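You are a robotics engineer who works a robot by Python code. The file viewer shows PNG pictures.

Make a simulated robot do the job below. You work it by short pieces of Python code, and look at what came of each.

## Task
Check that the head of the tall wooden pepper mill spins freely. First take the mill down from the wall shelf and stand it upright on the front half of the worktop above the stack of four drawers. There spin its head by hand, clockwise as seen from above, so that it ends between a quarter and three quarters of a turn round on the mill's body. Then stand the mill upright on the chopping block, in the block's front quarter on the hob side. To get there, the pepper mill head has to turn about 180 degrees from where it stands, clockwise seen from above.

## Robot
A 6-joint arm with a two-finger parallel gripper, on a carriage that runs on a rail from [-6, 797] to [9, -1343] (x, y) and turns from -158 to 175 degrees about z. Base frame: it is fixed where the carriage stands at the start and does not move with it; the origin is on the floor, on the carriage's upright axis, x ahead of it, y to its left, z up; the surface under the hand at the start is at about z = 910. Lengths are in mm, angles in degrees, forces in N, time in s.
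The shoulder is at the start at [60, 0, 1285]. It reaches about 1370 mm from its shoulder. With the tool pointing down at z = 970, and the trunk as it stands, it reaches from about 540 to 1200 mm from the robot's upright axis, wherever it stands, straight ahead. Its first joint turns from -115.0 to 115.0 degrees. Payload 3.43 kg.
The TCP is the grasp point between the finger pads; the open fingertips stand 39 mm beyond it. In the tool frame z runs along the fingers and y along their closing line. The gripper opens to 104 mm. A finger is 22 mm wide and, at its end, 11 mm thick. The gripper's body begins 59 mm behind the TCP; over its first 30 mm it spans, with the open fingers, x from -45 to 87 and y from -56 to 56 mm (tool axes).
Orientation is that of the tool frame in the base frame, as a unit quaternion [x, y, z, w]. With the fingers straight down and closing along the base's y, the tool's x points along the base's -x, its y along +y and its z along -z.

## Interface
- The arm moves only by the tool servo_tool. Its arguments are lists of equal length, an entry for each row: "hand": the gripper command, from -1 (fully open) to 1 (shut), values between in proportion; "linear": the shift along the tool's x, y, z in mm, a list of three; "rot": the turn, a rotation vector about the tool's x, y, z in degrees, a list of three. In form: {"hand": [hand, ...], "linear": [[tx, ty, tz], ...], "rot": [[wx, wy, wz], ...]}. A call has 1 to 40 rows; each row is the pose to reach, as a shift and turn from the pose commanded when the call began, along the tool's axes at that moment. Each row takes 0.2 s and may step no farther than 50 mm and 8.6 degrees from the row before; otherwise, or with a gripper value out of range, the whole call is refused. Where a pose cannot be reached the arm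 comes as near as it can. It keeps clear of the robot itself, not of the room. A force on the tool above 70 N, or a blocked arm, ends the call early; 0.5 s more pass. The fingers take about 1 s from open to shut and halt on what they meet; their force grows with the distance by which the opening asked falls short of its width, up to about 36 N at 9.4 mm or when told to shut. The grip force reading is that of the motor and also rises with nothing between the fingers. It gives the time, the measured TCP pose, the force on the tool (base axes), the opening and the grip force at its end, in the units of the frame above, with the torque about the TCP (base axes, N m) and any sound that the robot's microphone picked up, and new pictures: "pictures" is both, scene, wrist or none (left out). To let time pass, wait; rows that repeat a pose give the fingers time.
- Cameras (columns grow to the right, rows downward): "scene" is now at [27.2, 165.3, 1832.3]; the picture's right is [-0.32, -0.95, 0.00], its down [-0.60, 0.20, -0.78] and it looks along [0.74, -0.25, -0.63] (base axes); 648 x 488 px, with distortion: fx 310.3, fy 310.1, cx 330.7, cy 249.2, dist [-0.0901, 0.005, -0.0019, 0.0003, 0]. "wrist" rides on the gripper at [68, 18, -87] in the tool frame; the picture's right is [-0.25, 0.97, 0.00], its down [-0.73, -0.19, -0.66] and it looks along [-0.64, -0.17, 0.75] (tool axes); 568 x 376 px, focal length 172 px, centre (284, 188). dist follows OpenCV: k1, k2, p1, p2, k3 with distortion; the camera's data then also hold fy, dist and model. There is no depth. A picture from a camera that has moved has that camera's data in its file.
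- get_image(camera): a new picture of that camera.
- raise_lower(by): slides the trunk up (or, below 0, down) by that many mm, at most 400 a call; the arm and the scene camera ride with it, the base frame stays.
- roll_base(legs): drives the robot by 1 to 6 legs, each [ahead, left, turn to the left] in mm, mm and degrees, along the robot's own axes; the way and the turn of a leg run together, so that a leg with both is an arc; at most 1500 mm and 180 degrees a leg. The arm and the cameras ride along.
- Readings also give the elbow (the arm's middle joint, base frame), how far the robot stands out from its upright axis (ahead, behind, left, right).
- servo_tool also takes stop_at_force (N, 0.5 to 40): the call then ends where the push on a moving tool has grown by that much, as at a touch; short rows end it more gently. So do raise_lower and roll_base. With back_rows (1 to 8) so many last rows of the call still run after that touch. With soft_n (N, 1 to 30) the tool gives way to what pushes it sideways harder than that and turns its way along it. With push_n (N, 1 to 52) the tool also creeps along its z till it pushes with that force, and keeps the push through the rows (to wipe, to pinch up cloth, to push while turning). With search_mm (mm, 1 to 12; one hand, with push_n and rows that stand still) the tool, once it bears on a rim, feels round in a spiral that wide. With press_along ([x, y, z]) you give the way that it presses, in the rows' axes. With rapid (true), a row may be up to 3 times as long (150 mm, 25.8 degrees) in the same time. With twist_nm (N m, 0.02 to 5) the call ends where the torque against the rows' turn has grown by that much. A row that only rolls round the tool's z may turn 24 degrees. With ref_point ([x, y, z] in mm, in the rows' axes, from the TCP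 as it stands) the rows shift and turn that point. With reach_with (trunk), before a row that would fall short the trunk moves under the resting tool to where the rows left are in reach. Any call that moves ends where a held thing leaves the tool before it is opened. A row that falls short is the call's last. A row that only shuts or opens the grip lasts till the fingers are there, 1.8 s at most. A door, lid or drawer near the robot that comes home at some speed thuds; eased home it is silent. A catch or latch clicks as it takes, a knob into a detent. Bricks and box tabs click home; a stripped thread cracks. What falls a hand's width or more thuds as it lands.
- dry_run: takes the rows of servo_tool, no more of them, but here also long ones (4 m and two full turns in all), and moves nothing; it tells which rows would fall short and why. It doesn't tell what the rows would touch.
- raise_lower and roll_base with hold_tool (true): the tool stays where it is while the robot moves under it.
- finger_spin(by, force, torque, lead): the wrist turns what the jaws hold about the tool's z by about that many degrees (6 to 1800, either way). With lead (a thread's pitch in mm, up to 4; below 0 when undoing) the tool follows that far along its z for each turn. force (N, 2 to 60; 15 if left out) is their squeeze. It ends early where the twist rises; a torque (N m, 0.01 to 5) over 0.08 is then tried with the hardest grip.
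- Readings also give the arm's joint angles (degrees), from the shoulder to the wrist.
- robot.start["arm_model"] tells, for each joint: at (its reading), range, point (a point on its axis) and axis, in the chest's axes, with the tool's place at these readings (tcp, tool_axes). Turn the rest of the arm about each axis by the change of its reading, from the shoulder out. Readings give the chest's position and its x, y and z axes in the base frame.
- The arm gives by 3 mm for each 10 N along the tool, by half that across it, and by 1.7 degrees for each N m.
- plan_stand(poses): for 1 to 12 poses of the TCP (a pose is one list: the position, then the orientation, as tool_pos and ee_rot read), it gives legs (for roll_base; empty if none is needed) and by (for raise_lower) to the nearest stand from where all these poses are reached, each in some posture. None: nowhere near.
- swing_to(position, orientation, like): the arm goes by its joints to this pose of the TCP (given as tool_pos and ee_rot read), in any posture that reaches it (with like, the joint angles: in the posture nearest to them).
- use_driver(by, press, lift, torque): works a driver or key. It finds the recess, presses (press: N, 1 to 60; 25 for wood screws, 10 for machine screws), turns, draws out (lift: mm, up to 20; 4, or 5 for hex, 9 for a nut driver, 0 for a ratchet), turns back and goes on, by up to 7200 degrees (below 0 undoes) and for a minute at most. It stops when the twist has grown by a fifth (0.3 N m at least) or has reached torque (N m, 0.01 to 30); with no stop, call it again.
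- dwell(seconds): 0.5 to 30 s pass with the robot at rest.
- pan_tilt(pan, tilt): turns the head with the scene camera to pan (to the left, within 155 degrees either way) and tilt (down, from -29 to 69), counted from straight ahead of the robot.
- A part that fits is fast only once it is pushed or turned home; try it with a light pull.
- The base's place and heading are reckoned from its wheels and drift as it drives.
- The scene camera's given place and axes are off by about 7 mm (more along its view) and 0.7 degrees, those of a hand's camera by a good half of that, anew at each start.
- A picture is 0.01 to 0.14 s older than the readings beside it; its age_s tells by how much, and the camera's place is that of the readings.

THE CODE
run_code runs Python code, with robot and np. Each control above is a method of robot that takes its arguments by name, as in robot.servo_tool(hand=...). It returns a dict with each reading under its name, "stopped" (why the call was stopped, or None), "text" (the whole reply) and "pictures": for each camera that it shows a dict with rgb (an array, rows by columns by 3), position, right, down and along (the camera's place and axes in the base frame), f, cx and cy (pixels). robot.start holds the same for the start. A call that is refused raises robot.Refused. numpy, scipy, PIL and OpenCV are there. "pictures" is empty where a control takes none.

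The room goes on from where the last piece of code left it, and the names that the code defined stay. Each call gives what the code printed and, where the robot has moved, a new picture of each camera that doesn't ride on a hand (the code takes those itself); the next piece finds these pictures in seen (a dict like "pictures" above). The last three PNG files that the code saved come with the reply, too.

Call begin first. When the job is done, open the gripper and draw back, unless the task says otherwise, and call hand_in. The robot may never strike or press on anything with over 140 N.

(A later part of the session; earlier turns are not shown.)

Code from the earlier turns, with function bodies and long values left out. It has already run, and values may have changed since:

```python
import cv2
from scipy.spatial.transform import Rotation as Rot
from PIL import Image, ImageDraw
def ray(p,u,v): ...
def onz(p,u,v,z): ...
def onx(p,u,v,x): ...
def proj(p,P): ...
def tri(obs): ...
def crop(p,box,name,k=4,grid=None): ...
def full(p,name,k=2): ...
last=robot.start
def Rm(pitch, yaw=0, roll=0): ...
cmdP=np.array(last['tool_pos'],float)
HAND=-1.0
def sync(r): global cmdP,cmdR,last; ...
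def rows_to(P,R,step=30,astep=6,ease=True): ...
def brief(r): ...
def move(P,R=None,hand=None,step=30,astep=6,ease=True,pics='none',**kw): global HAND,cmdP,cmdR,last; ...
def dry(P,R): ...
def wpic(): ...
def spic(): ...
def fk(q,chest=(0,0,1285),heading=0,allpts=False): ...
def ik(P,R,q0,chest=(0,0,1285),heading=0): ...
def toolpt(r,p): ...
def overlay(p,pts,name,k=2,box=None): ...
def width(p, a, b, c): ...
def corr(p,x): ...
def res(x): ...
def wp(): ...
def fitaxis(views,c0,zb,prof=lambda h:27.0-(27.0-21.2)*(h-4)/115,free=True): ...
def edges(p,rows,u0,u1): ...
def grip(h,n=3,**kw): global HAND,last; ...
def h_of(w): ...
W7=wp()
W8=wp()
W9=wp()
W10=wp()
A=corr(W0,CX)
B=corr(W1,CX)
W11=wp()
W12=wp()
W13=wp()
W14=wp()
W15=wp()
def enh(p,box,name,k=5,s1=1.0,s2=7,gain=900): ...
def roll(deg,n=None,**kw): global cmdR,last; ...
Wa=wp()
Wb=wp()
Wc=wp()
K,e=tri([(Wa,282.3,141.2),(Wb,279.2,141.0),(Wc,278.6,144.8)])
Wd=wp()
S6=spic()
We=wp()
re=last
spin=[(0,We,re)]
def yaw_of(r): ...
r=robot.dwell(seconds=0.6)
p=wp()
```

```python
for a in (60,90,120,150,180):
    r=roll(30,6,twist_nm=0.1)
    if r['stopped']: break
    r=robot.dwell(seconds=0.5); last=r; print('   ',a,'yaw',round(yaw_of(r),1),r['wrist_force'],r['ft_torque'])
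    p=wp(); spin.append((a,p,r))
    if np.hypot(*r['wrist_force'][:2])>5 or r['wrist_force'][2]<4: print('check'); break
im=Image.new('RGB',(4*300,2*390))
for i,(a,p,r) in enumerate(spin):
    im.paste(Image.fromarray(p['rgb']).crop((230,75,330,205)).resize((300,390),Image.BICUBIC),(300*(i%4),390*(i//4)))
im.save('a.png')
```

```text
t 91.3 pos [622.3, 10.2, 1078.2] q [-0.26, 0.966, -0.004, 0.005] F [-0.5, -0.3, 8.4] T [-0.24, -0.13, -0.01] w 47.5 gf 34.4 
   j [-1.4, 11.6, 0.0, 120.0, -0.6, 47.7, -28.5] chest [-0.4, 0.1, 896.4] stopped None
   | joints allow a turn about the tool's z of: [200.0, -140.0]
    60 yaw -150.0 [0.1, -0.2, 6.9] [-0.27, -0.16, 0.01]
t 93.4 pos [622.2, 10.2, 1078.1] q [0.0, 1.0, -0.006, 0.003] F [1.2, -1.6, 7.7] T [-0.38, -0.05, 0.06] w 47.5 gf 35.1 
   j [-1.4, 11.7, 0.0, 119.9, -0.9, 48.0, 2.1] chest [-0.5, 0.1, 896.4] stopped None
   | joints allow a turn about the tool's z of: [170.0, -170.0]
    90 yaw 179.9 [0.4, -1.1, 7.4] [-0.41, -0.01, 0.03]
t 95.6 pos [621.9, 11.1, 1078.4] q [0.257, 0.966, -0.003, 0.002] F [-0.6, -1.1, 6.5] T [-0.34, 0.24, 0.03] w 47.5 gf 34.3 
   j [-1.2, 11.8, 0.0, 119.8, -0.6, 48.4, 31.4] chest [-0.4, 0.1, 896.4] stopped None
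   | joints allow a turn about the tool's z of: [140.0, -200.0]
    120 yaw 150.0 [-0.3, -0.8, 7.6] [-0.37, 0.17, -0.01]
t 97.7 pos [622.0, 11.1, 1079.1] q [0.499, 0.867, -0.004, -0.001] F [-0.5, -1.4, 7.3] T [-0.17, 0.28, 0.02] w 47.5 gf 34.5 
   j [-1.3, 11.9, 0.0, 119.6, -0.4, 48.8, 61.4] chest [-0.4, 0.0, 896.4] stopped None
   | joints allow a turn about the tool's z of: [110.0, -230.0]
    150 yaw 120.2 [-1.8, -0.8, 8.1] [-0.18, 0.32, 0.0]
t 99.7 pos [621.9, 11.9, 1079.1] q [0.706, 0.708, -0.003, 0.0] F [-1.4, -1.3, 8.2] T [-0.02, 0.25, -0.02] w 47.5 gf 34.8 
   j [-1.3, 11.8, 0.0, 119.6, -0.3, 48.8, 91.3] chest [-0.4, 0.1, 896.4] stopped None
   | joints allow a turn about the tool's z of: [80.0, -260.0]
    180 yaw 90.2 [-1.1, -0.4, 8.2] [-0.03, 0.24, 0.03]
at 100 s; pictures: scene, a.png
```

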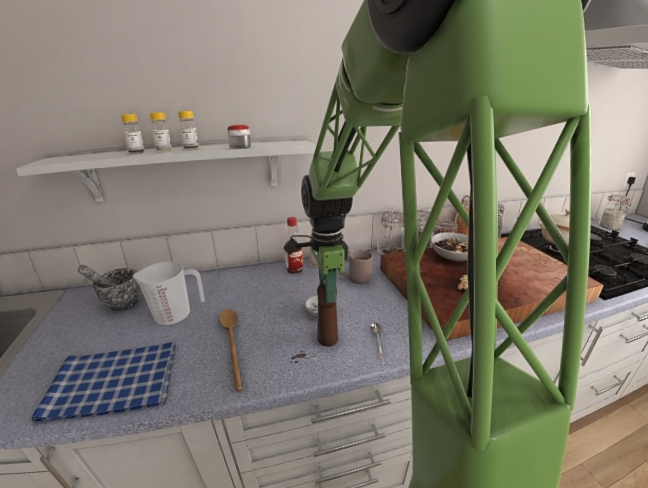

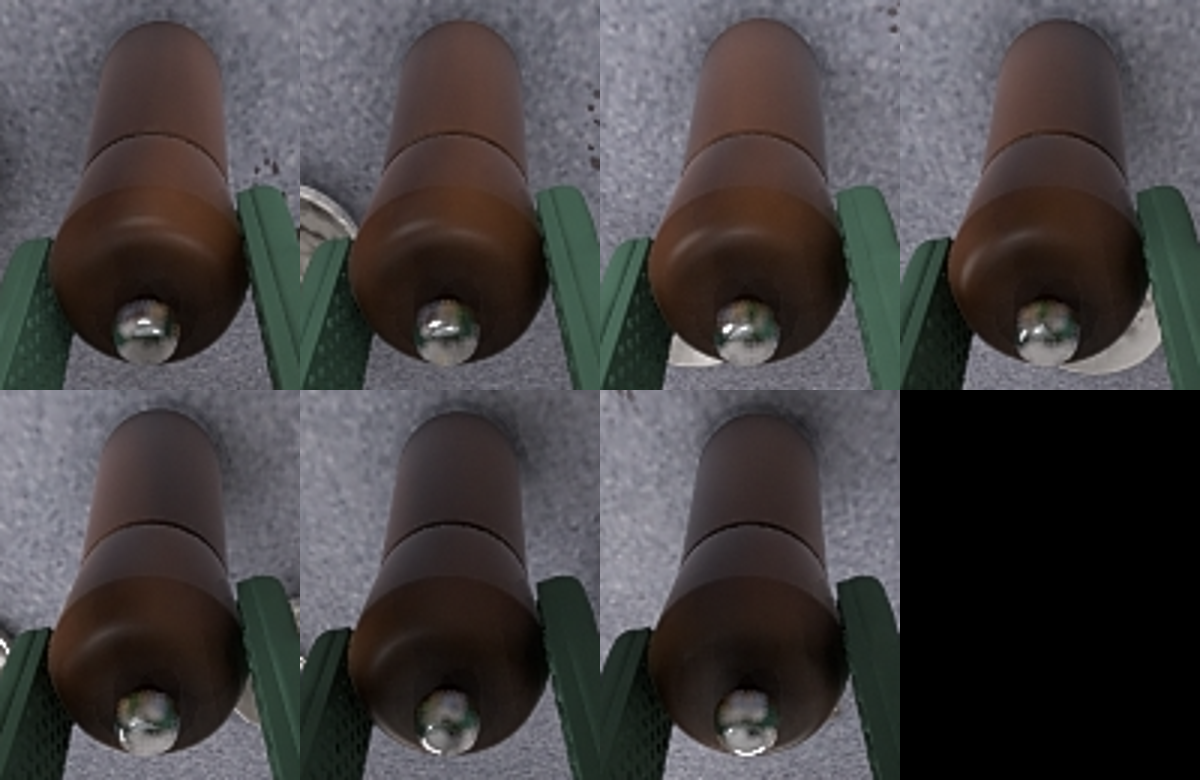

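```python
sync(last)
move(cmdP+[0,0,2.0]); r=robot.dwell(seconds=0.6); brief(r)
grip(h_of(47),3); grip(h_of(56),3); grip(-1,2)
sync(last)
move([621.4,11.2,1140],Rm(90,0,90),step=20)
Wc2=wp()
move([620,0,1190],Rm(90,0,90),step=20)
roll(-90)
W15b=wp()
im=Image.new('RGB',(1000,650))
im.paste(Image.fromarray(Wc['rgb']).crop((230,60,330,190)).resize((500,650),Image.BICUBIC),(0,0))
im.paste(Image.fromarray(Wc2['rgb']).crop((230,60,330,190)).resize((500,650),Image.BICUBIC),(500,0))
im.save('a.png'); full(W15b,'b.png')
```

```text
t 100.7 pos [621.7, 11.6, 1079.0] q [0.706, 0.708, -0.001, 0.0] F [-0.1, -0.2, 2.5] T [-0.05, 0.15, 0.03] w 47.5 gf 35.1 
   j [-1.2, 11.8, 0.0, 119.7, -0.1, 48.6, 91.1] chest [-0.2, 0.1, 896.3] stopped None
   | joints allow a turn about the tool's z of: [80.0, -260.0]
t 101.3 pos [621.6, 11.6, 1079.1] q [0.706, 0.708, -0.001, 0.0] F [-0.5, -0.2, 2.8] T [0.02, 0.08, 0.01] w 47.5 gf 34.8 
   j [-1.2, 11.8, 0.0, 119.8, -0.1, 48.6, 91.1] chest [-0.3, 0.1, 896.4] stopped None
   | mean force: [-0.02, -0.49, 2.36]
t 102.5 pos [620.7, 11.0, 1077.6] q [0.706, 0.709, 0.0, 0.002] F [-0.2, 0.4, 0.2] T [-0.01, 0.02, 0.01] w 47.5 gf 2.4 
   j [-1.2, 11.8, 0.0, 119.8, -0.2, 48.3, 91.1] chest [-0.2, 0.1, 896.4] stopped None
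   | mean force: [-0.49, -0.32, 1.23]
   | joints allow a turn about the tool's z of: [80.0, -260.0]
t 103.3 pos [620.7, 11.0, 1077.7] q [0.706, 0.709, 0.0, 0.002] F [0.4, -1.1, 0.1] T [0.01, 0.04, -0.01] w 54.9 gf 0.0 
   j [-1.2, 11.8, 0.0, 119.8, -0.2, 48.3, 91.1] chest [-0.2, 0.1, 896.4] stopped None
   | mean force: [-0.15, -0.14, -0.24]
   | joints allow a turn about the tool's z of: [80.0, -260.0]
t 104.3 pos [621.9, 10.0, 1076.3] q [0.706, 0.709, 0.0, 0.002] F [0.6, -1.0, 0.0] T [-0.01, 0.01, -0.01] w 103.9 gf 0.1 
   j [-1.2, 11.8, 0.0, 119.9, -0.2, 48.2, 91.1] chest [-0.2, 0.1, 896.4] stopped None
   | mean force: [0.12, -0.02, -0.2]
   | joints allow a turn about the tool's z of: [80.0, -260.0]
t 105.8 pos [619.1, 13.0, 1141.3] q [0.709, 0.705, 0.003, 0.0] F [-0.1, 0.3, -0.3] T [0.0, -0.01, 0.01] w 103.9 gf 0.1 
   j [-1.2, 8.7, 0.0, 115.0, 0.4, 56.0, 91.2] chest [-0.2, 0.1, 896.4] stopped None
   | joints allow a turn about the tool's z of: [80.0, -260.0]
t 107.1 pos [618.0, 1.6, 1190.1] q [0.709, 0.705, 0.003, 0.0] F [0.0, 0.3, 0.7] T [-0.01, -0.03, 0.03] w 103.9 gf 0.0 
   j [0.0, 6.8, 0.0, 110.8, 0.4, 62.1, 90.1] chest [-0.2, 0.1, 896.4] stopped None
   | joints allow a turn about the tool's z of: [80.0, -260.0]
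t 108.7 pos [618.6, 1.2, 1191.3] q [0.002, 1.0, 0.001, -0.001] F [0.8, 0.1, 0.2] T [-0.01, -0.03, 0.0] w 103.9 gf 0.0 
   j [0.0, 7.0, 0.0, 110.5, 0.3, 62.6, -0.1] chest [-0.2, 0.1, 896.4] stopped None
   | joints allow a turn about the tool's z of: [170.0, -170.0]
at 109 s; pictures: scene, a.png, b.png
```

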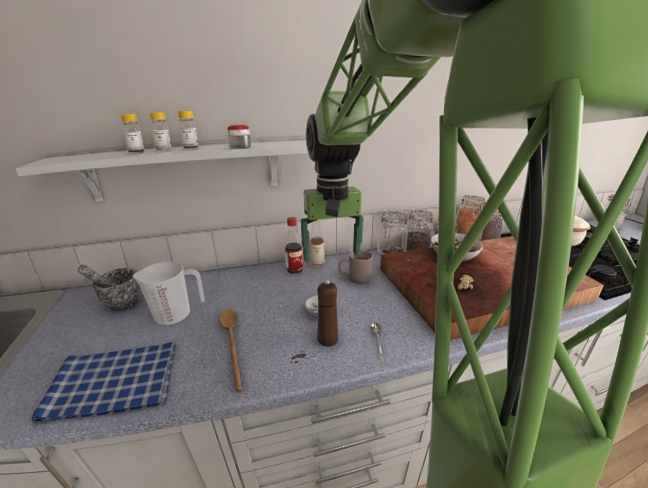

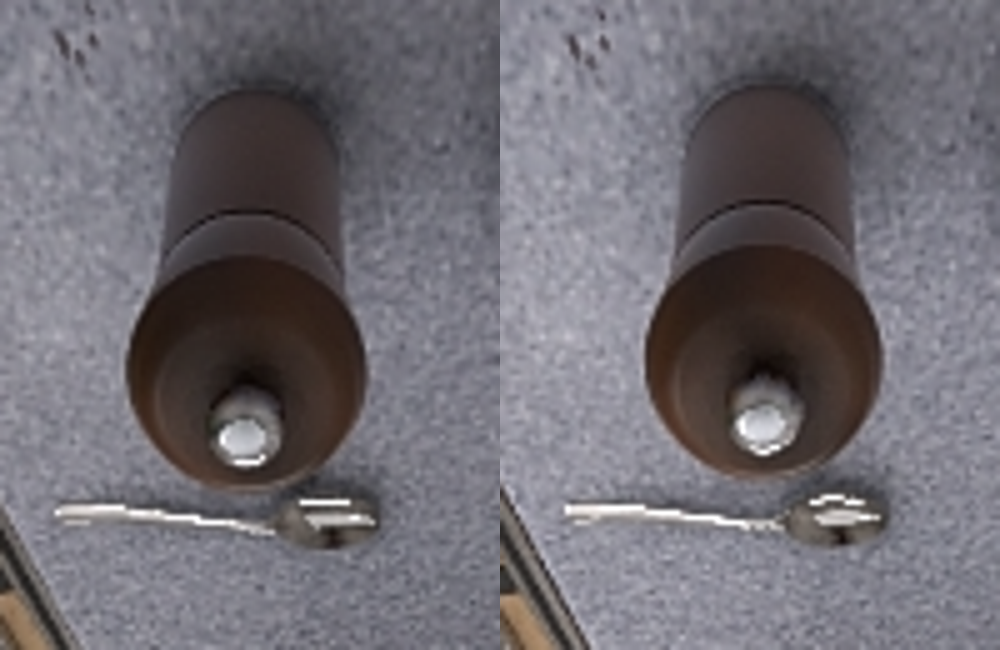

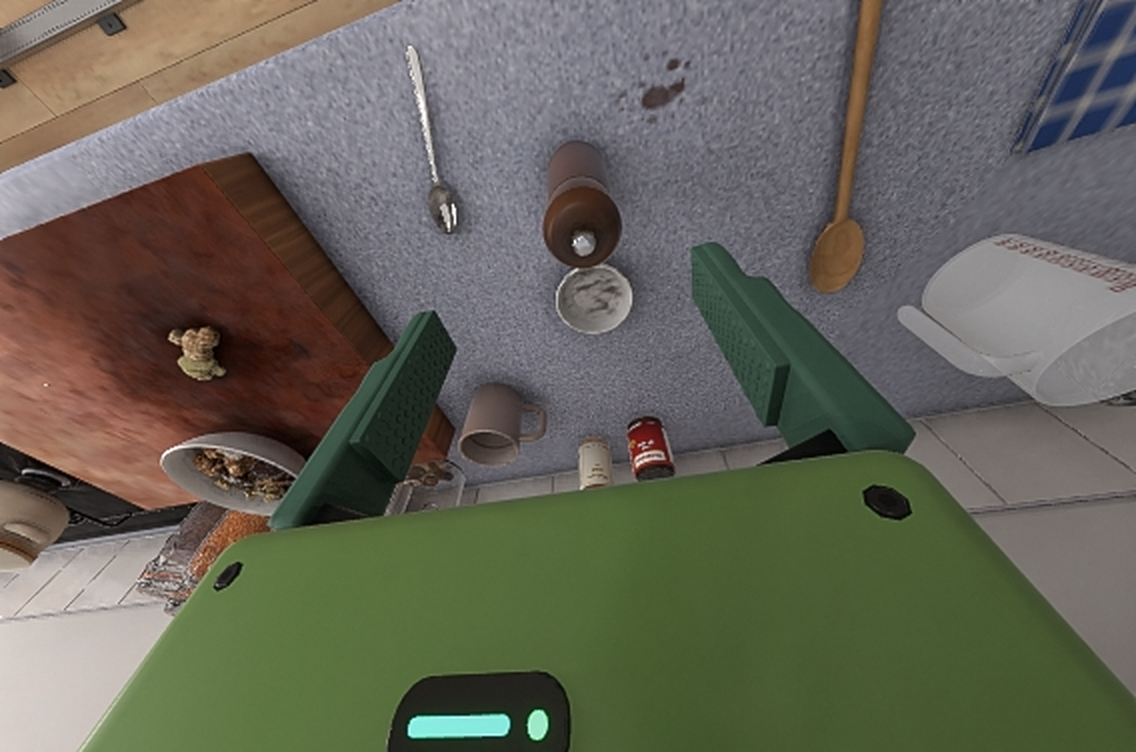

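```python
print('fl top',tri([(A,229.5,45.3),(B,195,35),(W15,104,83)]),'fl bottom',onz(W15,129,77,909.3))
print('bl top',tri([(A,264,146.5),(B,244,140.5),(W11,161.5,96),(W12,184.5,150.5)]))
sync(last)
move([620,0,1190],Rm(90))
d=dry([620,0,1200],Rm(20)); assert 'every row' in d['text']
move([620,0,1200],Rm(20))
sync(last)
move([592,10,1201],Rm(20))
r=robot.raise_lower(by=-149,stop_at_force=5); brief(r); sync(r)
W14b=wp(); full(W14b,'a.png')
```

```text
fl top (array([ 532.8, -260.6,  975.9]), [2.5, 3.1, 1.3]) fl bottom [ 531.6 -268.4  909.3]
bl top (array([ 927.2, -266.4,  967.9]), [5.3, 5.3, 1.3, 1.5])
t 109.3 pos [619.9, -0.1, 1190.7] q [0.002, 1.0, 0.001, 0.002] F [0.0, -0.4, -0.4] T [-0.01, -0.01, -0.03] w 103.9 gf 0.0 
   j [0.1, 7.0, 0.0, 110.7, 0.1, 62.0, 0.1] chest [-0.1, 0.1, 896.4] stopped None
   | joints allow a turn about the tool's z of: [170.0, -170.0]
every row is in reach
t 113.0 pos [621.3, -0.2, 1200.3] q [0.001, 0.819, 0.001, 0.574] F [1.3, 0.7, -0.5] T [0.01, 0.03, 0.02] w 103.9 gf 0.1 
   j [0.1, -2.1, 0.0, 140.9, -0.3, -28.9, 0.4] chest [-0.1, 0.1, 896.4] stopped None
   | joints allow a turn about the tool's z of: [170.0, -170.0]
t 113.8 pos [592.0, 9.3, 1201.6] q [0.001, 0.819, 0.0, 0.574] F [0.6, 0.1, -0.5] T [-0.03, -0.01, -0.01] w 103.9 gf 0.0 
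   j [-1.6, -4.6, 0.0, 143.3, 3.2, -28.8, -2.1] chest [-0.0, 0.1, 896.4] stopped None
   | joints allow a turn about the tool's z of: [170.0, -170.0]
t 123.5 pos [590.5, 10.2, 1051.6] q [0.0, 0.819, 0.001, 0.573] F [-0.4, -0.1, 0.8] T [-0.04, -0.03, 0.04] w 103.9 gf 0.1 
   j [-1.7, -4.5, 0.0, 143.5, 3.1, -29.1, -2.0] chest [-0.5, -0.2, 749.3] stopped None
at 124 s; pictures: scene, a.png
```

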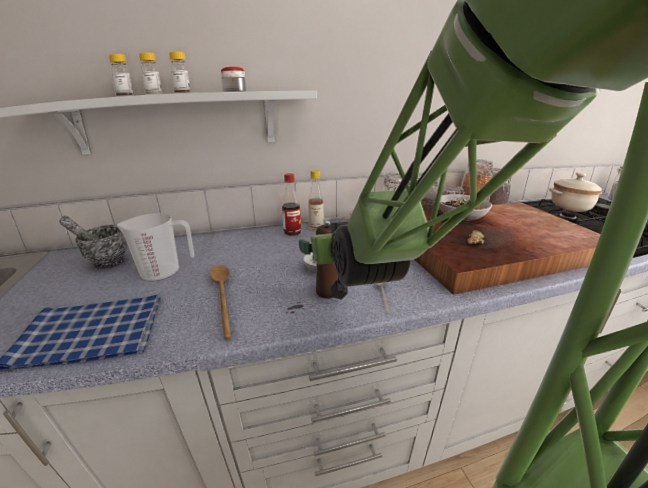

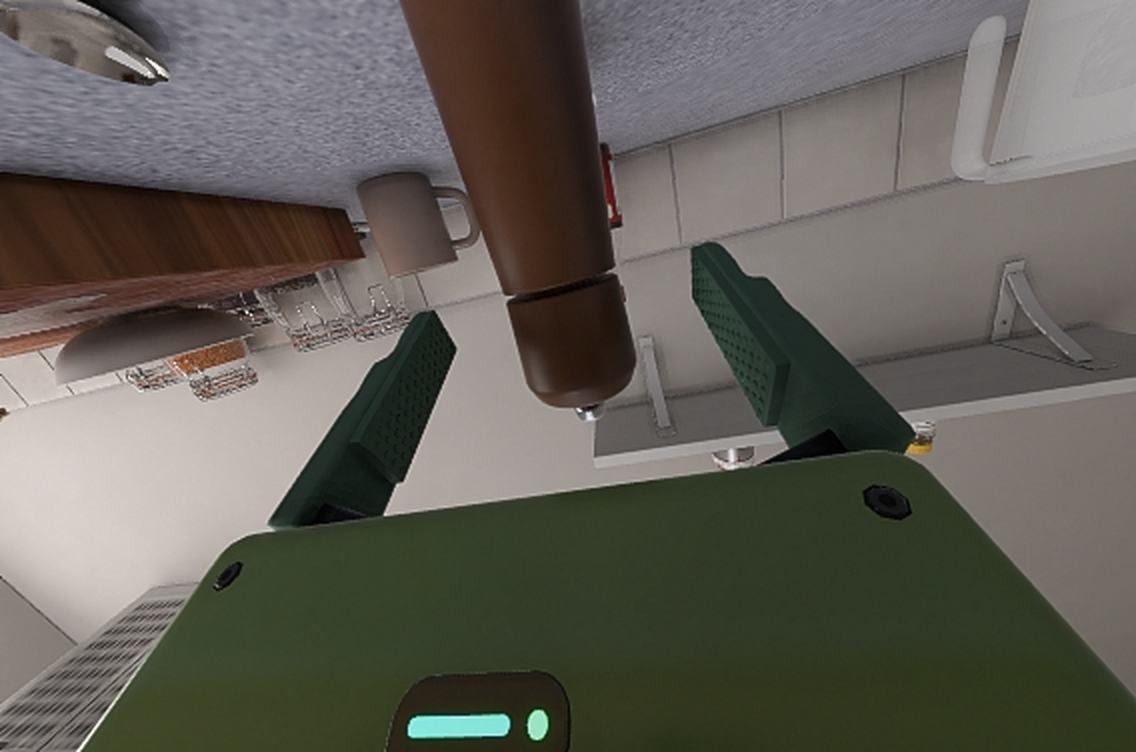

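```python
enh(W14,(190,0,330,220),'e1.png',4,0.8,3,2500); enh(W14b,(190,0,330,220),'e2.png',4,0.8,3,2500)
im=Image.new('L',(1120,880)); im.paste(Image.open('e1.png'),(0,0)); im.paste(Image.open('e2.png'),(560,0)); im.save('a.png')
def unwrap(p,c,zb,h0,h1,rad,ths,dh=0.75):
    hs=np.arange(h0,h1,dh); T,H=np.meshgrid(np.radians(ths),hs); R=rad(H)
    P=np.stack([c[0]+R*np.cos(T),c[1]+R*np.sin(T),zb+H],-1)-p['position']
    z=P@p['along']; u=p['cx']+p['f']*(P@p['right'])/z; v=p['cy']+p['f']*(P@p['down'])/z
    L=np.log(p['rgb'].astype(np.float32)[...,:2].sum(-1)+4)
    return cv2.remap(L,u.astype(np.float32),v.astype(np.float32),cv2.INTER_CUBIC,borderMode=cv2.BORDER_REPLICATE)
def hp(U,s1=(1,3),s2=(5,10)):
    return cv2.GaussianBlur(U,(0,0),s1[0],sigmaY=s1[1])-cv2.GaussianBlur(U,(0,0),s2[0],sigmaY=s2[1])
body=lambda h:27.0-(27.0-21.2)*(h-4)/115
head=lambda h:21.4+(h-122)/32*1.7
Ea=edges(W14,[124,128,132,136],235,330); Eb=edges(W14b,[124,128,132,136],235,330)
ca=fitaxis([(W14,Ea)],[621,11],909.3,free=False); cb=fitaxis([(W14b,Eb)],[621,11],909.3,free=False); print(ca,cb,Ea,Eb)
ths=np.arange(115,226,1.0)
out=[]
for nm,rad,h0,h1 in (('body',body,58,116),('head',head,126,152)):
    Ua=hp(unwrap(W14,ca[0][:2],909.3,h0,h1,rad,ths)); Ub=hp(unwrap(W14b,cb[0][:2],909.3,h0,h1,rad,ths))
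    cs=[np.corrcoef(Ua[:,25:-25].ravel(),np.roll(Ub,s,1)[:,25:-25].ravel())[0,1] for s in range(-20,21,2)]
    print(nm,np.round(np.array(cs)*100).astype(int))
    out.append(np.hstack([Ua,Ub]))
o=np.clip(128+3500*np.vstack(out),0,255).astype(np.uint8); Image.fromarray(o).resize((o.shape[1]*5,o.shape[0]*5),Image.BICUBIC).save('b.png')
```

```text
(array([620.8,  11. ,  -0. ,  -0. ]), np.float64(0.7530071228053623)) (array([620.8,  11.6,  -0. ,  -0. ]), np.float64(1.201719907161129)) [(124, 241.97, 305.08), (128, 243.58, 305.57), (132, 244.8, 306.19), (136, 246.4, 303.16)] [(124, 243.38, 305.97), (128, 244.69, 306.32), (132, 246.26, 307.23), (136, 247.69, 301.98)]
body [ 15  18  22  26  32  40  49  59  68  76  84  90  84  66  44  24   9  -4
 -13 -19 -22]
head [11 15 20 25 33 42 51 62 72 81 87 89 89 85 79 72 66 59 54 48 43]
at 124 s; pictures: e2.png, a.png, b.png
```

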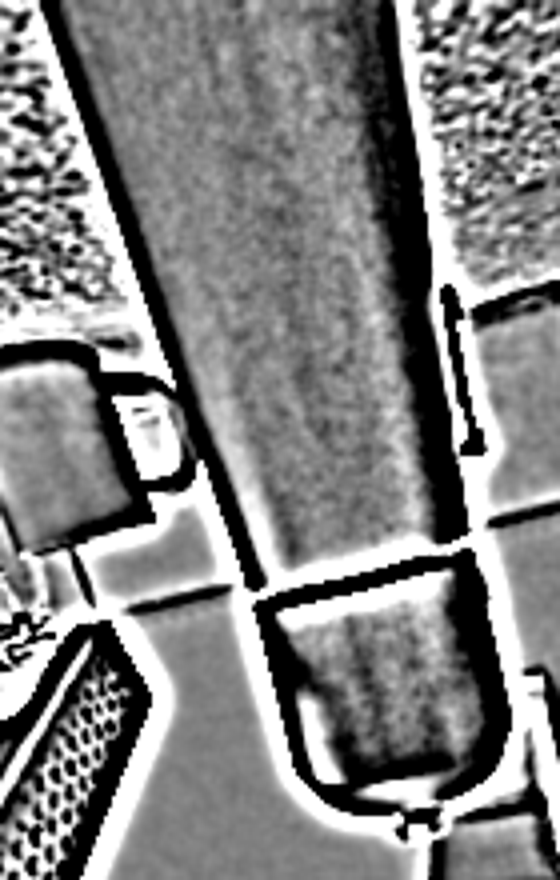

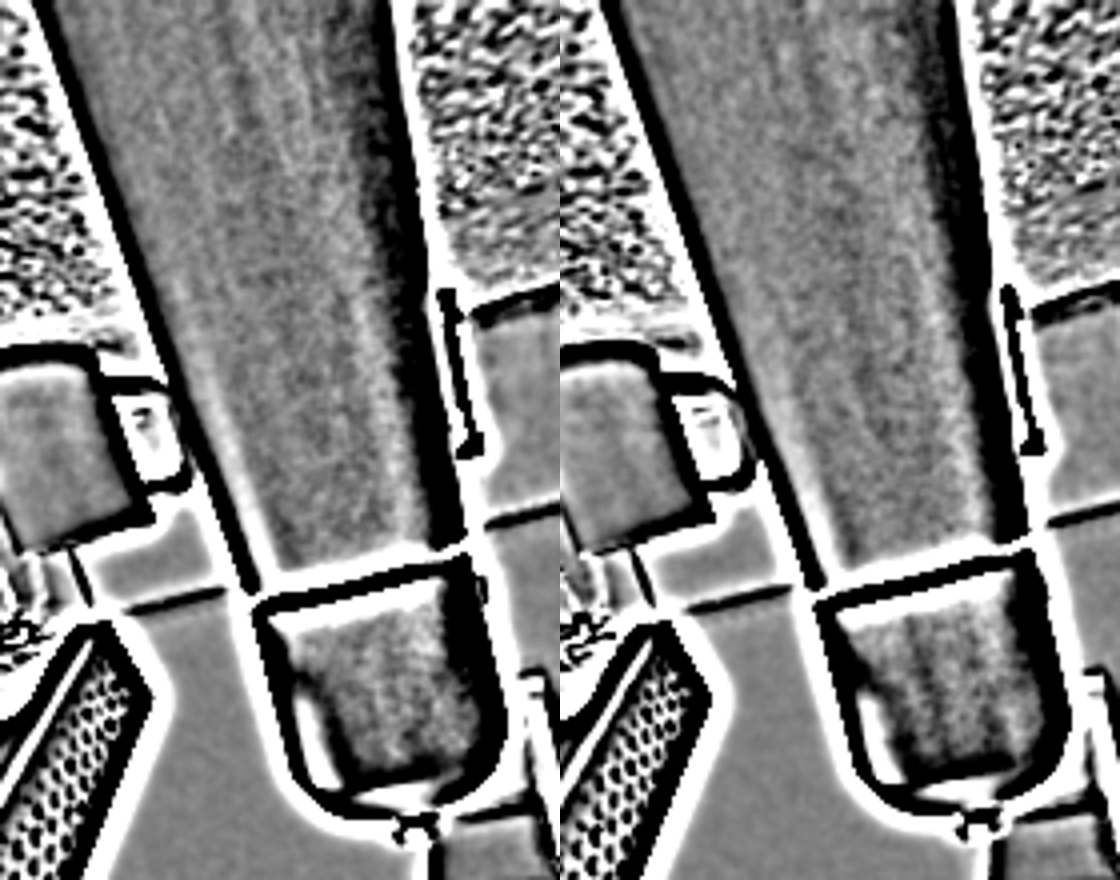

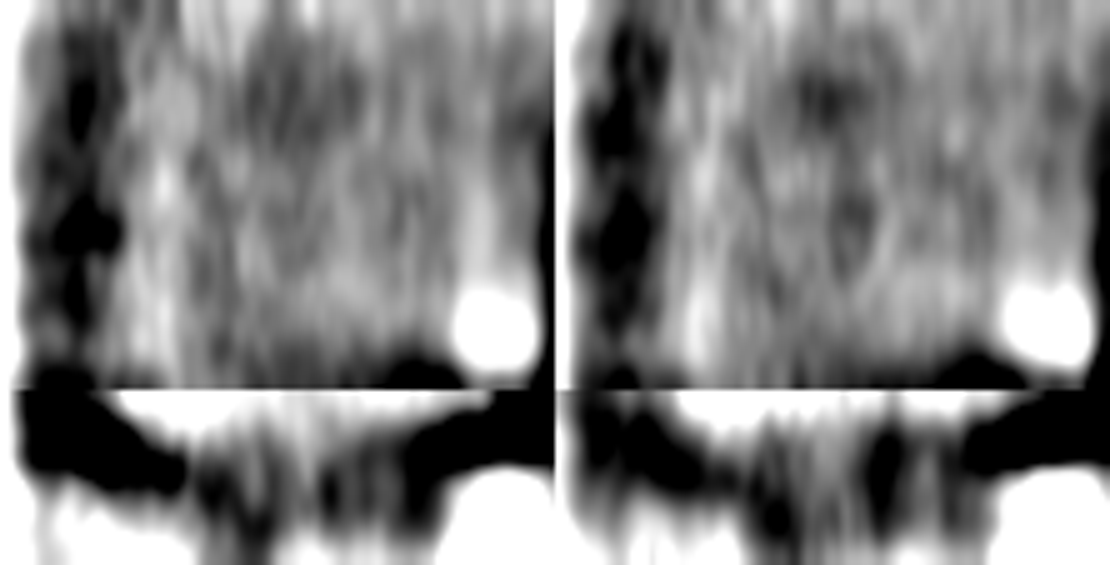

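```python
move([618,11.5,1001],Rm(20),step=12,stop_at_force=5)
W13b=wp()
E=edges(W13b,[145,153,161,177,185,193,201],190,340); cB=fitaxis([(W13b,E)],[622,11],909.3,free=False); print(cB)
def enh2(p,box,k=4,gain=2500):
    im=p['rgb'].astype(np.float32); L=np.log(im[...,0]+im[...,1]+4)
    h=cv2.GaussianBlur(L,(0,0),0.9,sigmaY=2)-cv2.GaussianBlur(L,(0,0),4)
    o=np.clip(128+gain*h,0,255).astype(np.uint8)[box[1]:box[3],box[0]:box[2]]
    return Image.fromarray(o).resize((o.shape[1]*k,o.shape[0]*k),Image.BICUBIC)
im=Image.new('L',(1200,900)); im.paste(enh2(W13,(175,0,325,225)),(0,0)); im.paste(enh2(W13b,(175,0,325,225)),(600,0)); im.save('a.png')
im=Image.new('L',(1350,675))
for i,p in enumerate((W9,W10,W11)): im.paste(enh2(p,(175,0,325,225),3),(450*i,0))
im.save('b.png')
```

```text
t 126.4 pos [620.0, 10.2, 999.5] q [0.0, 0.819, 0.001, 0.574] F [-0.2, 0.4, 0.7] T [0.0, 0.01, 0.0] w 103.9 gf 0.0 
   j [-1.7, 2.2, 0.0, 145.5, 2.5, -37.8, -1.3] chest [-0.5, -0.2, 749.3] stopped None
   | joints allow a turn about the tool's z of: [170.0, -170.0]
(array([621.4,  12.9,  -0. ,  -0. ]), np.float64(0.2519902421667031))
at 126 s; pictures: scene, a.png, b.png
```

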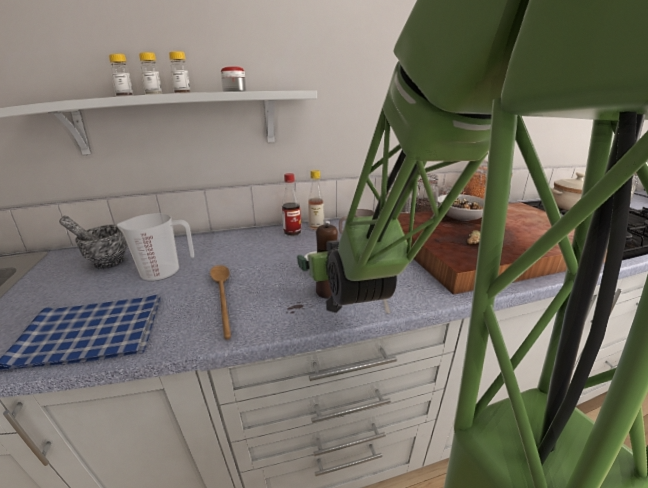

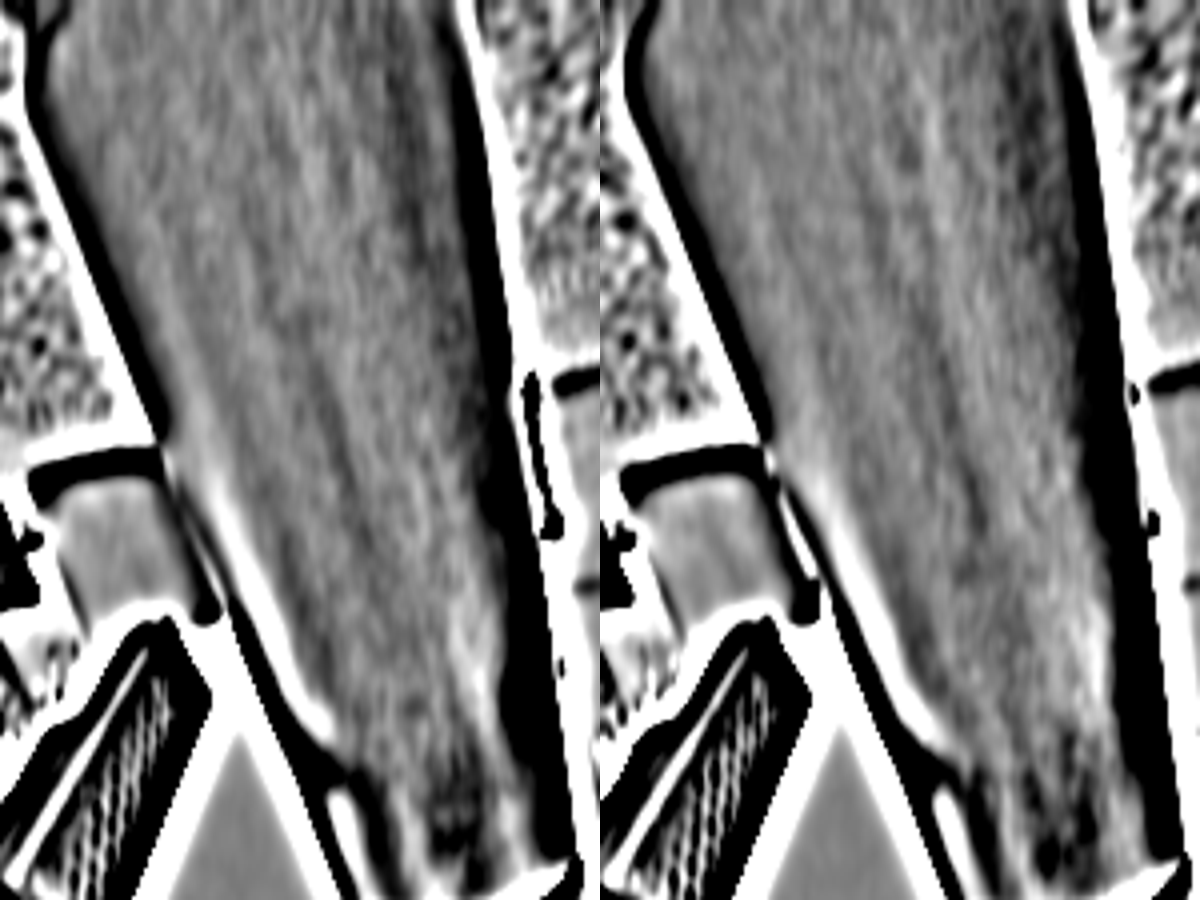

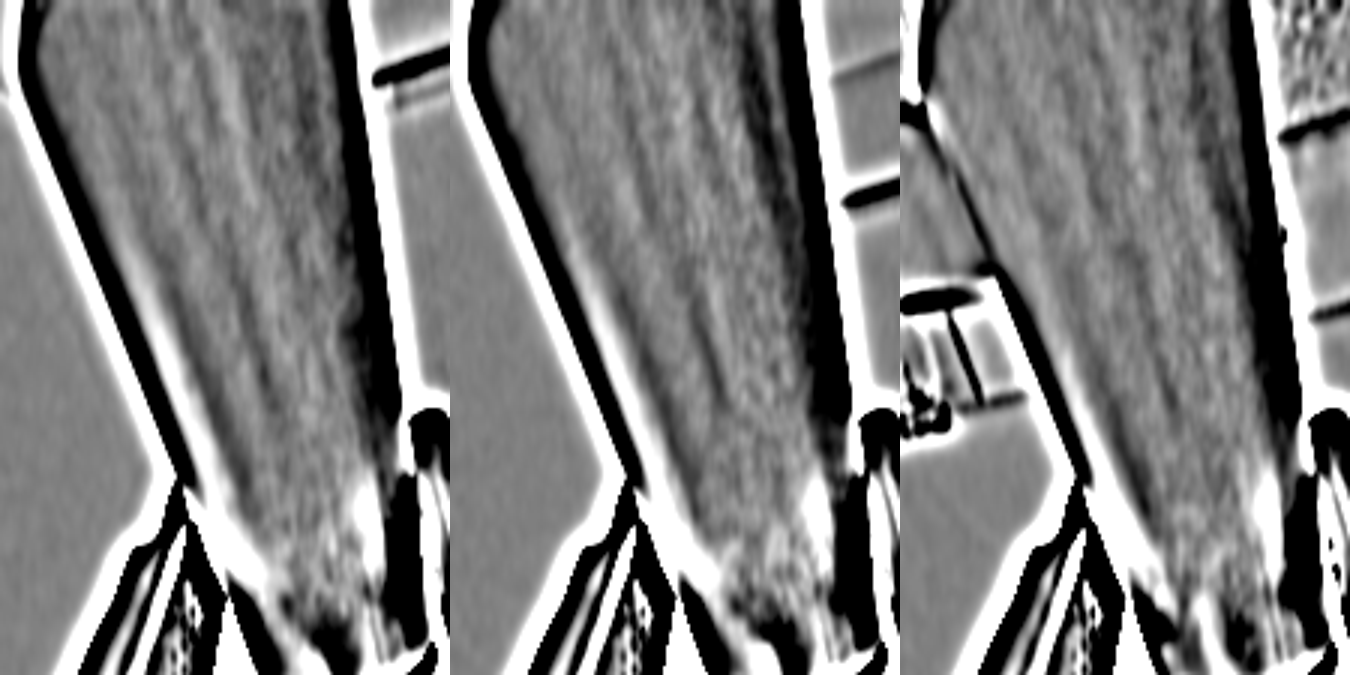

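```python
ths=np.arange(120,221,1.0)
def rel(p,ref):  # same grip: use the reference camera pose
    q=dict(ref); q['rgb']=p['rgb']; return q
def tex(p,c,zb=909.3): return hp(unwrap(p,c,zb,16,72,body,ths,0.5),(0.8,4),(4,12))
Ub=np.mean([tex(rel(p,W12),[621.4,11.2]) for p in (W8,W9,W10,W11,W12)]+[tex(W13,[621.4,11.2])],0)
def shiftc(Ua,Ub):
    S=list(range(-20,21)); cs=[np.corrcoef(Ub[:,25:-25].ravel(),np.roll(Ua,-s,1)[:,25:-25].ravel())[0,1] for s in S]
    return S[int(np.argmax(cs))],round(max(cs),2),np.round(np.array(cs)*100).astype(int)
Ua=tex(W13b,cB[0][:2])
print('after vs before',shiftc(Ua,Ub))
print('control: shelf view vs before',shiftc(tex(W7,[998.1,14.5],1349),Ub))
o=np.clip(128+6000*np.hstack([Ub,Ua]),0,255).astype(np.uint8); Image.fromarray(o).resize((o.shape[1]*5,o.shape[0]*5),Image.BICUBIC).save('a.png')
```

```text
after vs before (-2, np.float64(0.75), array([18, 18, 17, 18, 19, 20, 22, 23, 25, 26, 26, 28, 32, 39, 49, 60, 69,
       75, 75, 71, 64, 57, 52, 50, 49, 48, 48, 46, 42, 37, 32, 27, 24, 22,
       21, 21, 23, 24, 25, 26, 27]))
control: shelf view vs before (1, np.float64(0.79), array([ 26,  23,  20,  17,  13,   9,   6,   3,   2,   1,   1,   2,   4,
         7,  12,  19,  30,  44,  58,  71,  79,  79,  70,  54,  34,  15,
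        -1, -11, -17, -20, -20, -20, -19, -17, -15, -12,  -9,  -6,  -1,
         4,  12]))
at 126 s; pictures: a.png
```

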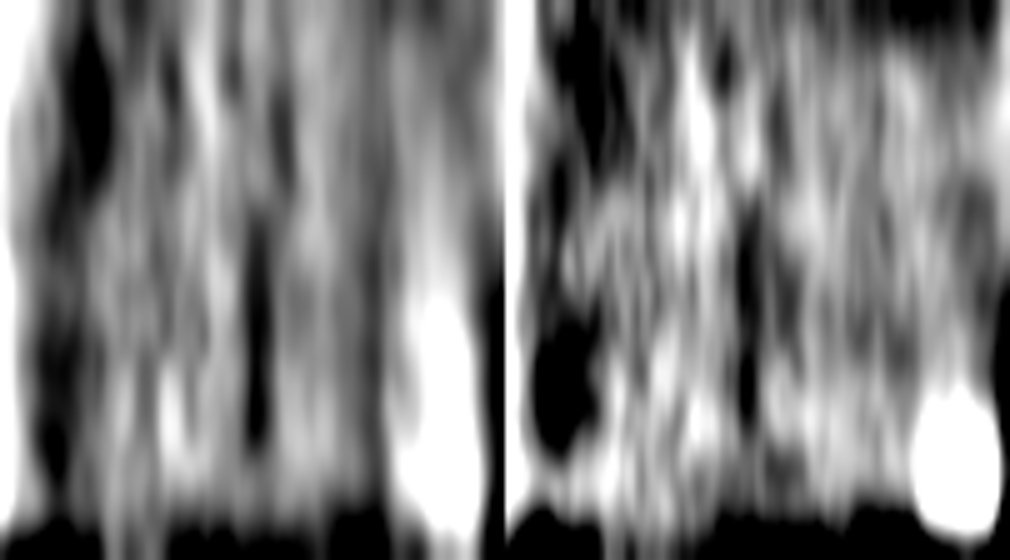

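```python
sync(last)
move([617.5,12.3,1000.5],Rm(20))
grip(h_of(56),3)
print(last['tool_pos'])
if abs(last['tool_pos'][1]-12.9)>1.5:
    dy=12.9-last['tool_pos'][1]; move(cmdP+[0,dy,0])
grip(h_of(46),3)
grip(h_of(34),4)
W17=wp(); full(W17,'a.png'); G2=last
```

```text
t 127.1 pos [616.5, 13.3, 1002.0] q [-0.003, 0.819, -0.002, 0.573] F [0.6, 0.1, 0.0] T [0.01, -0.02, 0.01] w 103.9 gf 0.0 
   j [-2.2, 1.9, 0.0, 145.7, 3.5, -37.5, -2.4] chest [-0.6, -0.2, 749.3] stopped None
   | joints allow a turn about the tool's z of: [170.0, -170.0]
t 128.4 pos [616.6, 13.2, 1002.2] q [0.0, 0.819, 0.001, 0.574] F [0.1, 0.4, 1.2] T [0.0, -0.01, 0.0] w 55.1 gf 0.0 
   j [-2.1, 1.9, 0.0, 145.7, 3.1, -37.6, -1.7] chest [-0.5, -0.2, 749.3] stopped None
   | mean force: [-0.02, 0.13, -0.03]
   | joints allow a turn about the tool's z of: [170.0, -170.0]
[616.6, 13.2, 1002.2]
t 129.2 pos [616.7, 13.3, 1002.1] q [-0.002, 0.82, -0.002, 0.573] F [0.3, 0.3, 0.5] T [-0.01, 0.0, -0.01] w 48.0 gf 6.9 
   j [-2.2, 1.9, 0.0, 145.6, 3.4, -37.5, -2.3] chest [-0.5, -0.2, 749.3] stopped None
   | mean force: [0.58, -0.34, -0.08]
   | joints allow a turn about the tool's z of: [170.0, -170.0]
t 130.4 pos [616.8, 13.2, 1002.0] q [-0.003, 0.819, -0.001, 0.573] F [0.0, 0.6, 0.5] T [0.02, -0.05, -0.01] w 48.0 gf 34.8 
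   j [-2.1, 1.9, 0.0, 145.6, 3.3, -37.4, -2.2] chest [-0.5, -0.2, 749.3] stopped None
   | mean force: [0.17, -0.26, -0.01]
   | joints allow a turn about the tool's z of: [170.0, -170.0]
at 130 s; pictures: scene, a.png
```

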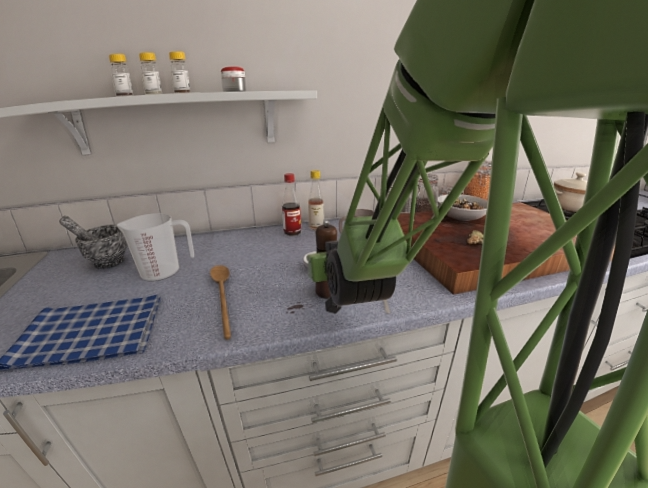

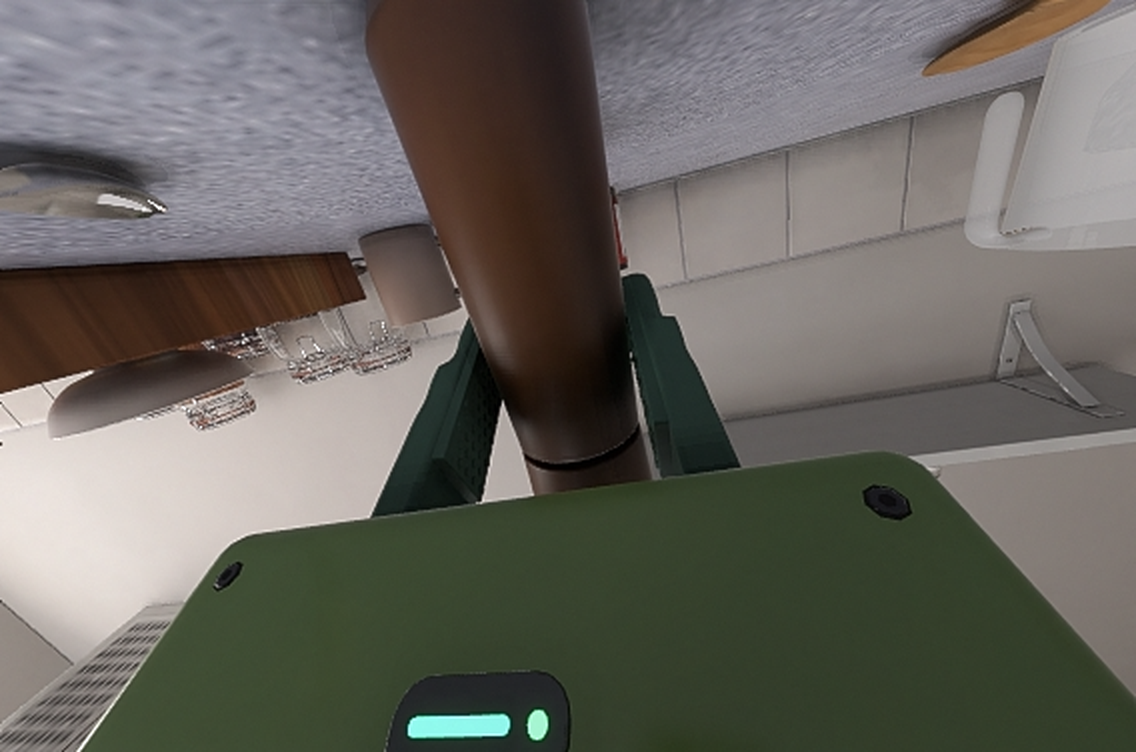

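```python
move([605,10,1062],Rm(20),step=12)
r=robot.raise_lower(by=130); brief(r); sync(r)
r=robot.dwell(seconds=0.8); brief(r)
r=robot.pan_tilt(pan=-50,tilt=40); full(r['pictures']['scene'],'a.png')
full(wp(),'b.png')
for n,a,b in [('fr',(94.5,93),(61,85.5)),('br',(163,171.5),(140.5,167.5))]: print(n,onz(A,*a,972),onz(B,*b,972))
```

```text
t 132.4 pos [603.1, 11.2, 1062.7] q [-0.003, 0.819, -0.001, 0.573] F [-0.6, -0.2, -1.5] T [0.0, 0.01, 0.02] w 48.0 gf 34.7 
   j [-1.8, -4.3, 0.0, 141.4, 3.8, -27.0, -3.1] chest [-0.5, -0.2, 749.3] stopped None
   | joints allow a turn about the tool's z of: [170.0, -170.0]
t 134.6 pos [602.8, 10.0, 1192.9] q [-0.003, 0.819, -0.001, 0.573] F [0.3, 0.2, -2.2] T [0.01, 0.02, 0.0] w 48.0 gf 35.2 
   j [-1.8, -4.4, 0.0, 141.3, 3.7, -26.8, -3.0] chest [-0.1, -0.1, 878.6] stopped None
t 135.3 pos [603.0, 10.0, 1193.2] q [-0.003, 0.819, -0.001, 0.573] F [0.8, 0.0, -2.2] T [-0.05, 0.04, 0.0] w 48.0 gf 35.1 
   j [-1.8, -4.4, 0.0, 141.3, 3.7, -26.8, -3.0] chest [-0.1, -0.1, 878.6] stopped None
   | mean force: [-0.05, 0.04, -2.0]
fr [ 529.7 -852.   972. ] [ 528.7 -857.9  972. ]
br [ 929.4 -859.7  972. ] [ 926.6 -861.9  972. ]
at 137 s; pictures: scene, a.png, b.png
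```

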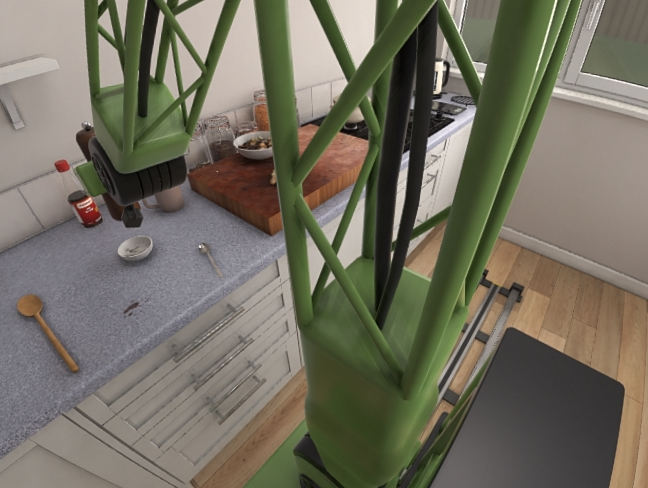

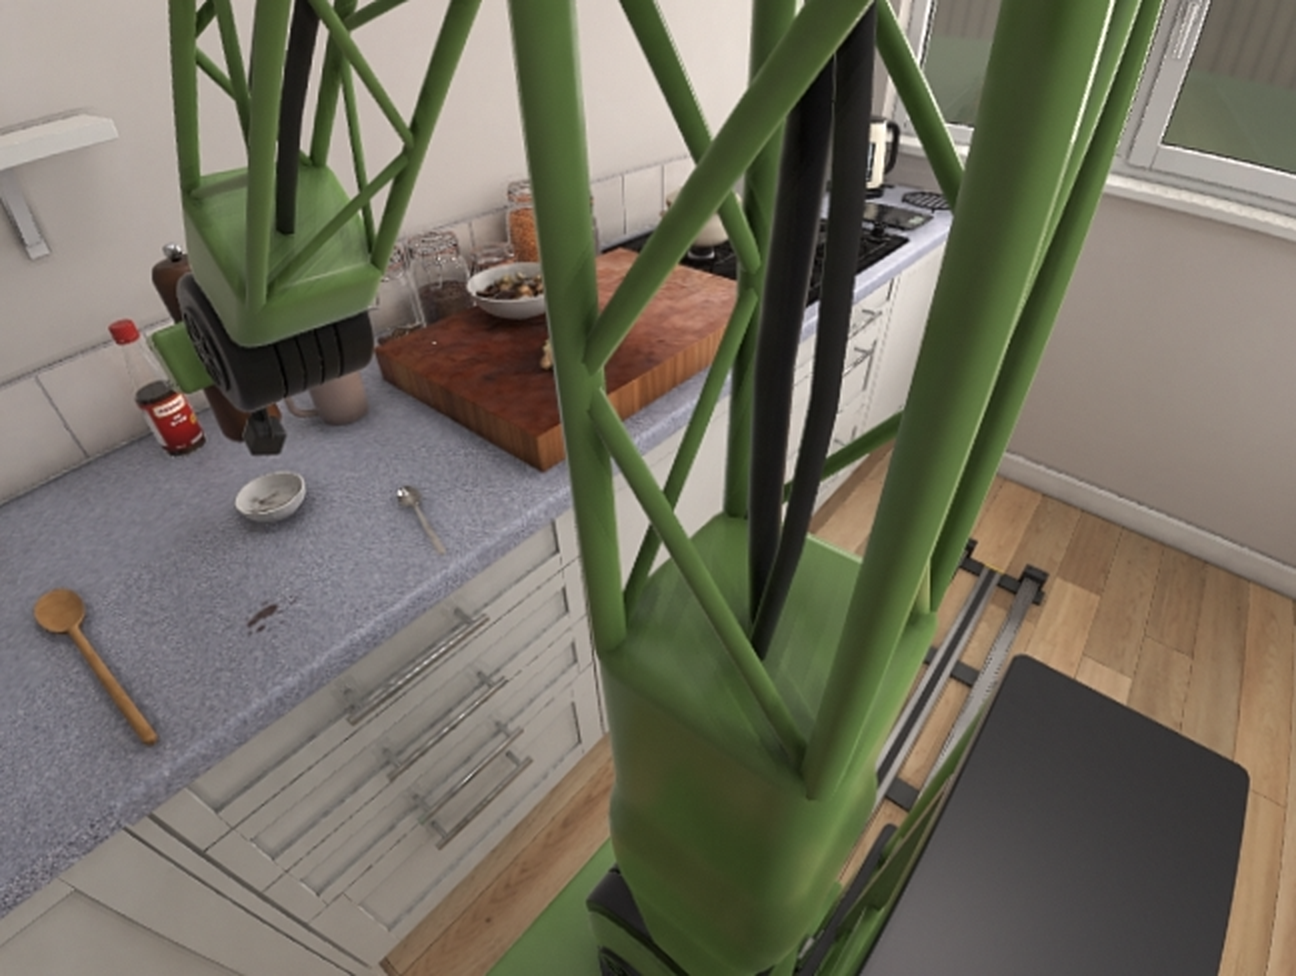

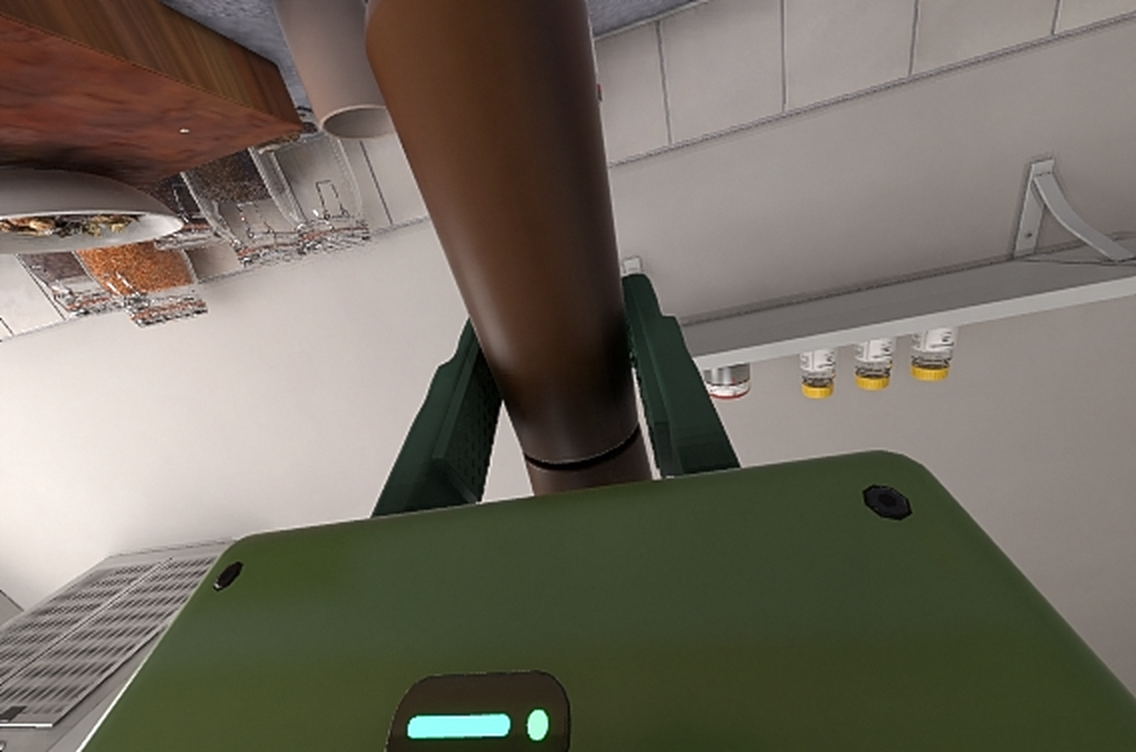

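```python
robot.pan_tilt(pan=-15,tilt=30)
r=robot.roll_base(legs=[[5,-755,0]]); brief(r); sync(r); print(r['robot x, y, heading'])
S7=r['pictures']['scene']; full(S7,'a.png')
W18=wp(); full(W18,'b.png')
```

```text
t 142.5 pos [606.7, -750.7, 1193.0] q [0.0, 0.82, -0.003, 0.573] F [0.5, 0.2, -1.6] T [-0.03, 0.04, 0.02] w 48.0 gf 35.1 
   j [-1.8, -4.4, 0.0, 141.3, 3.7, -26.8, -3.0] chest [5.3, -756.7, 878.5] stopped None
[4.3, -754.1, -0.4]
at 143 s; pictures: scene, a.png, b.png
```

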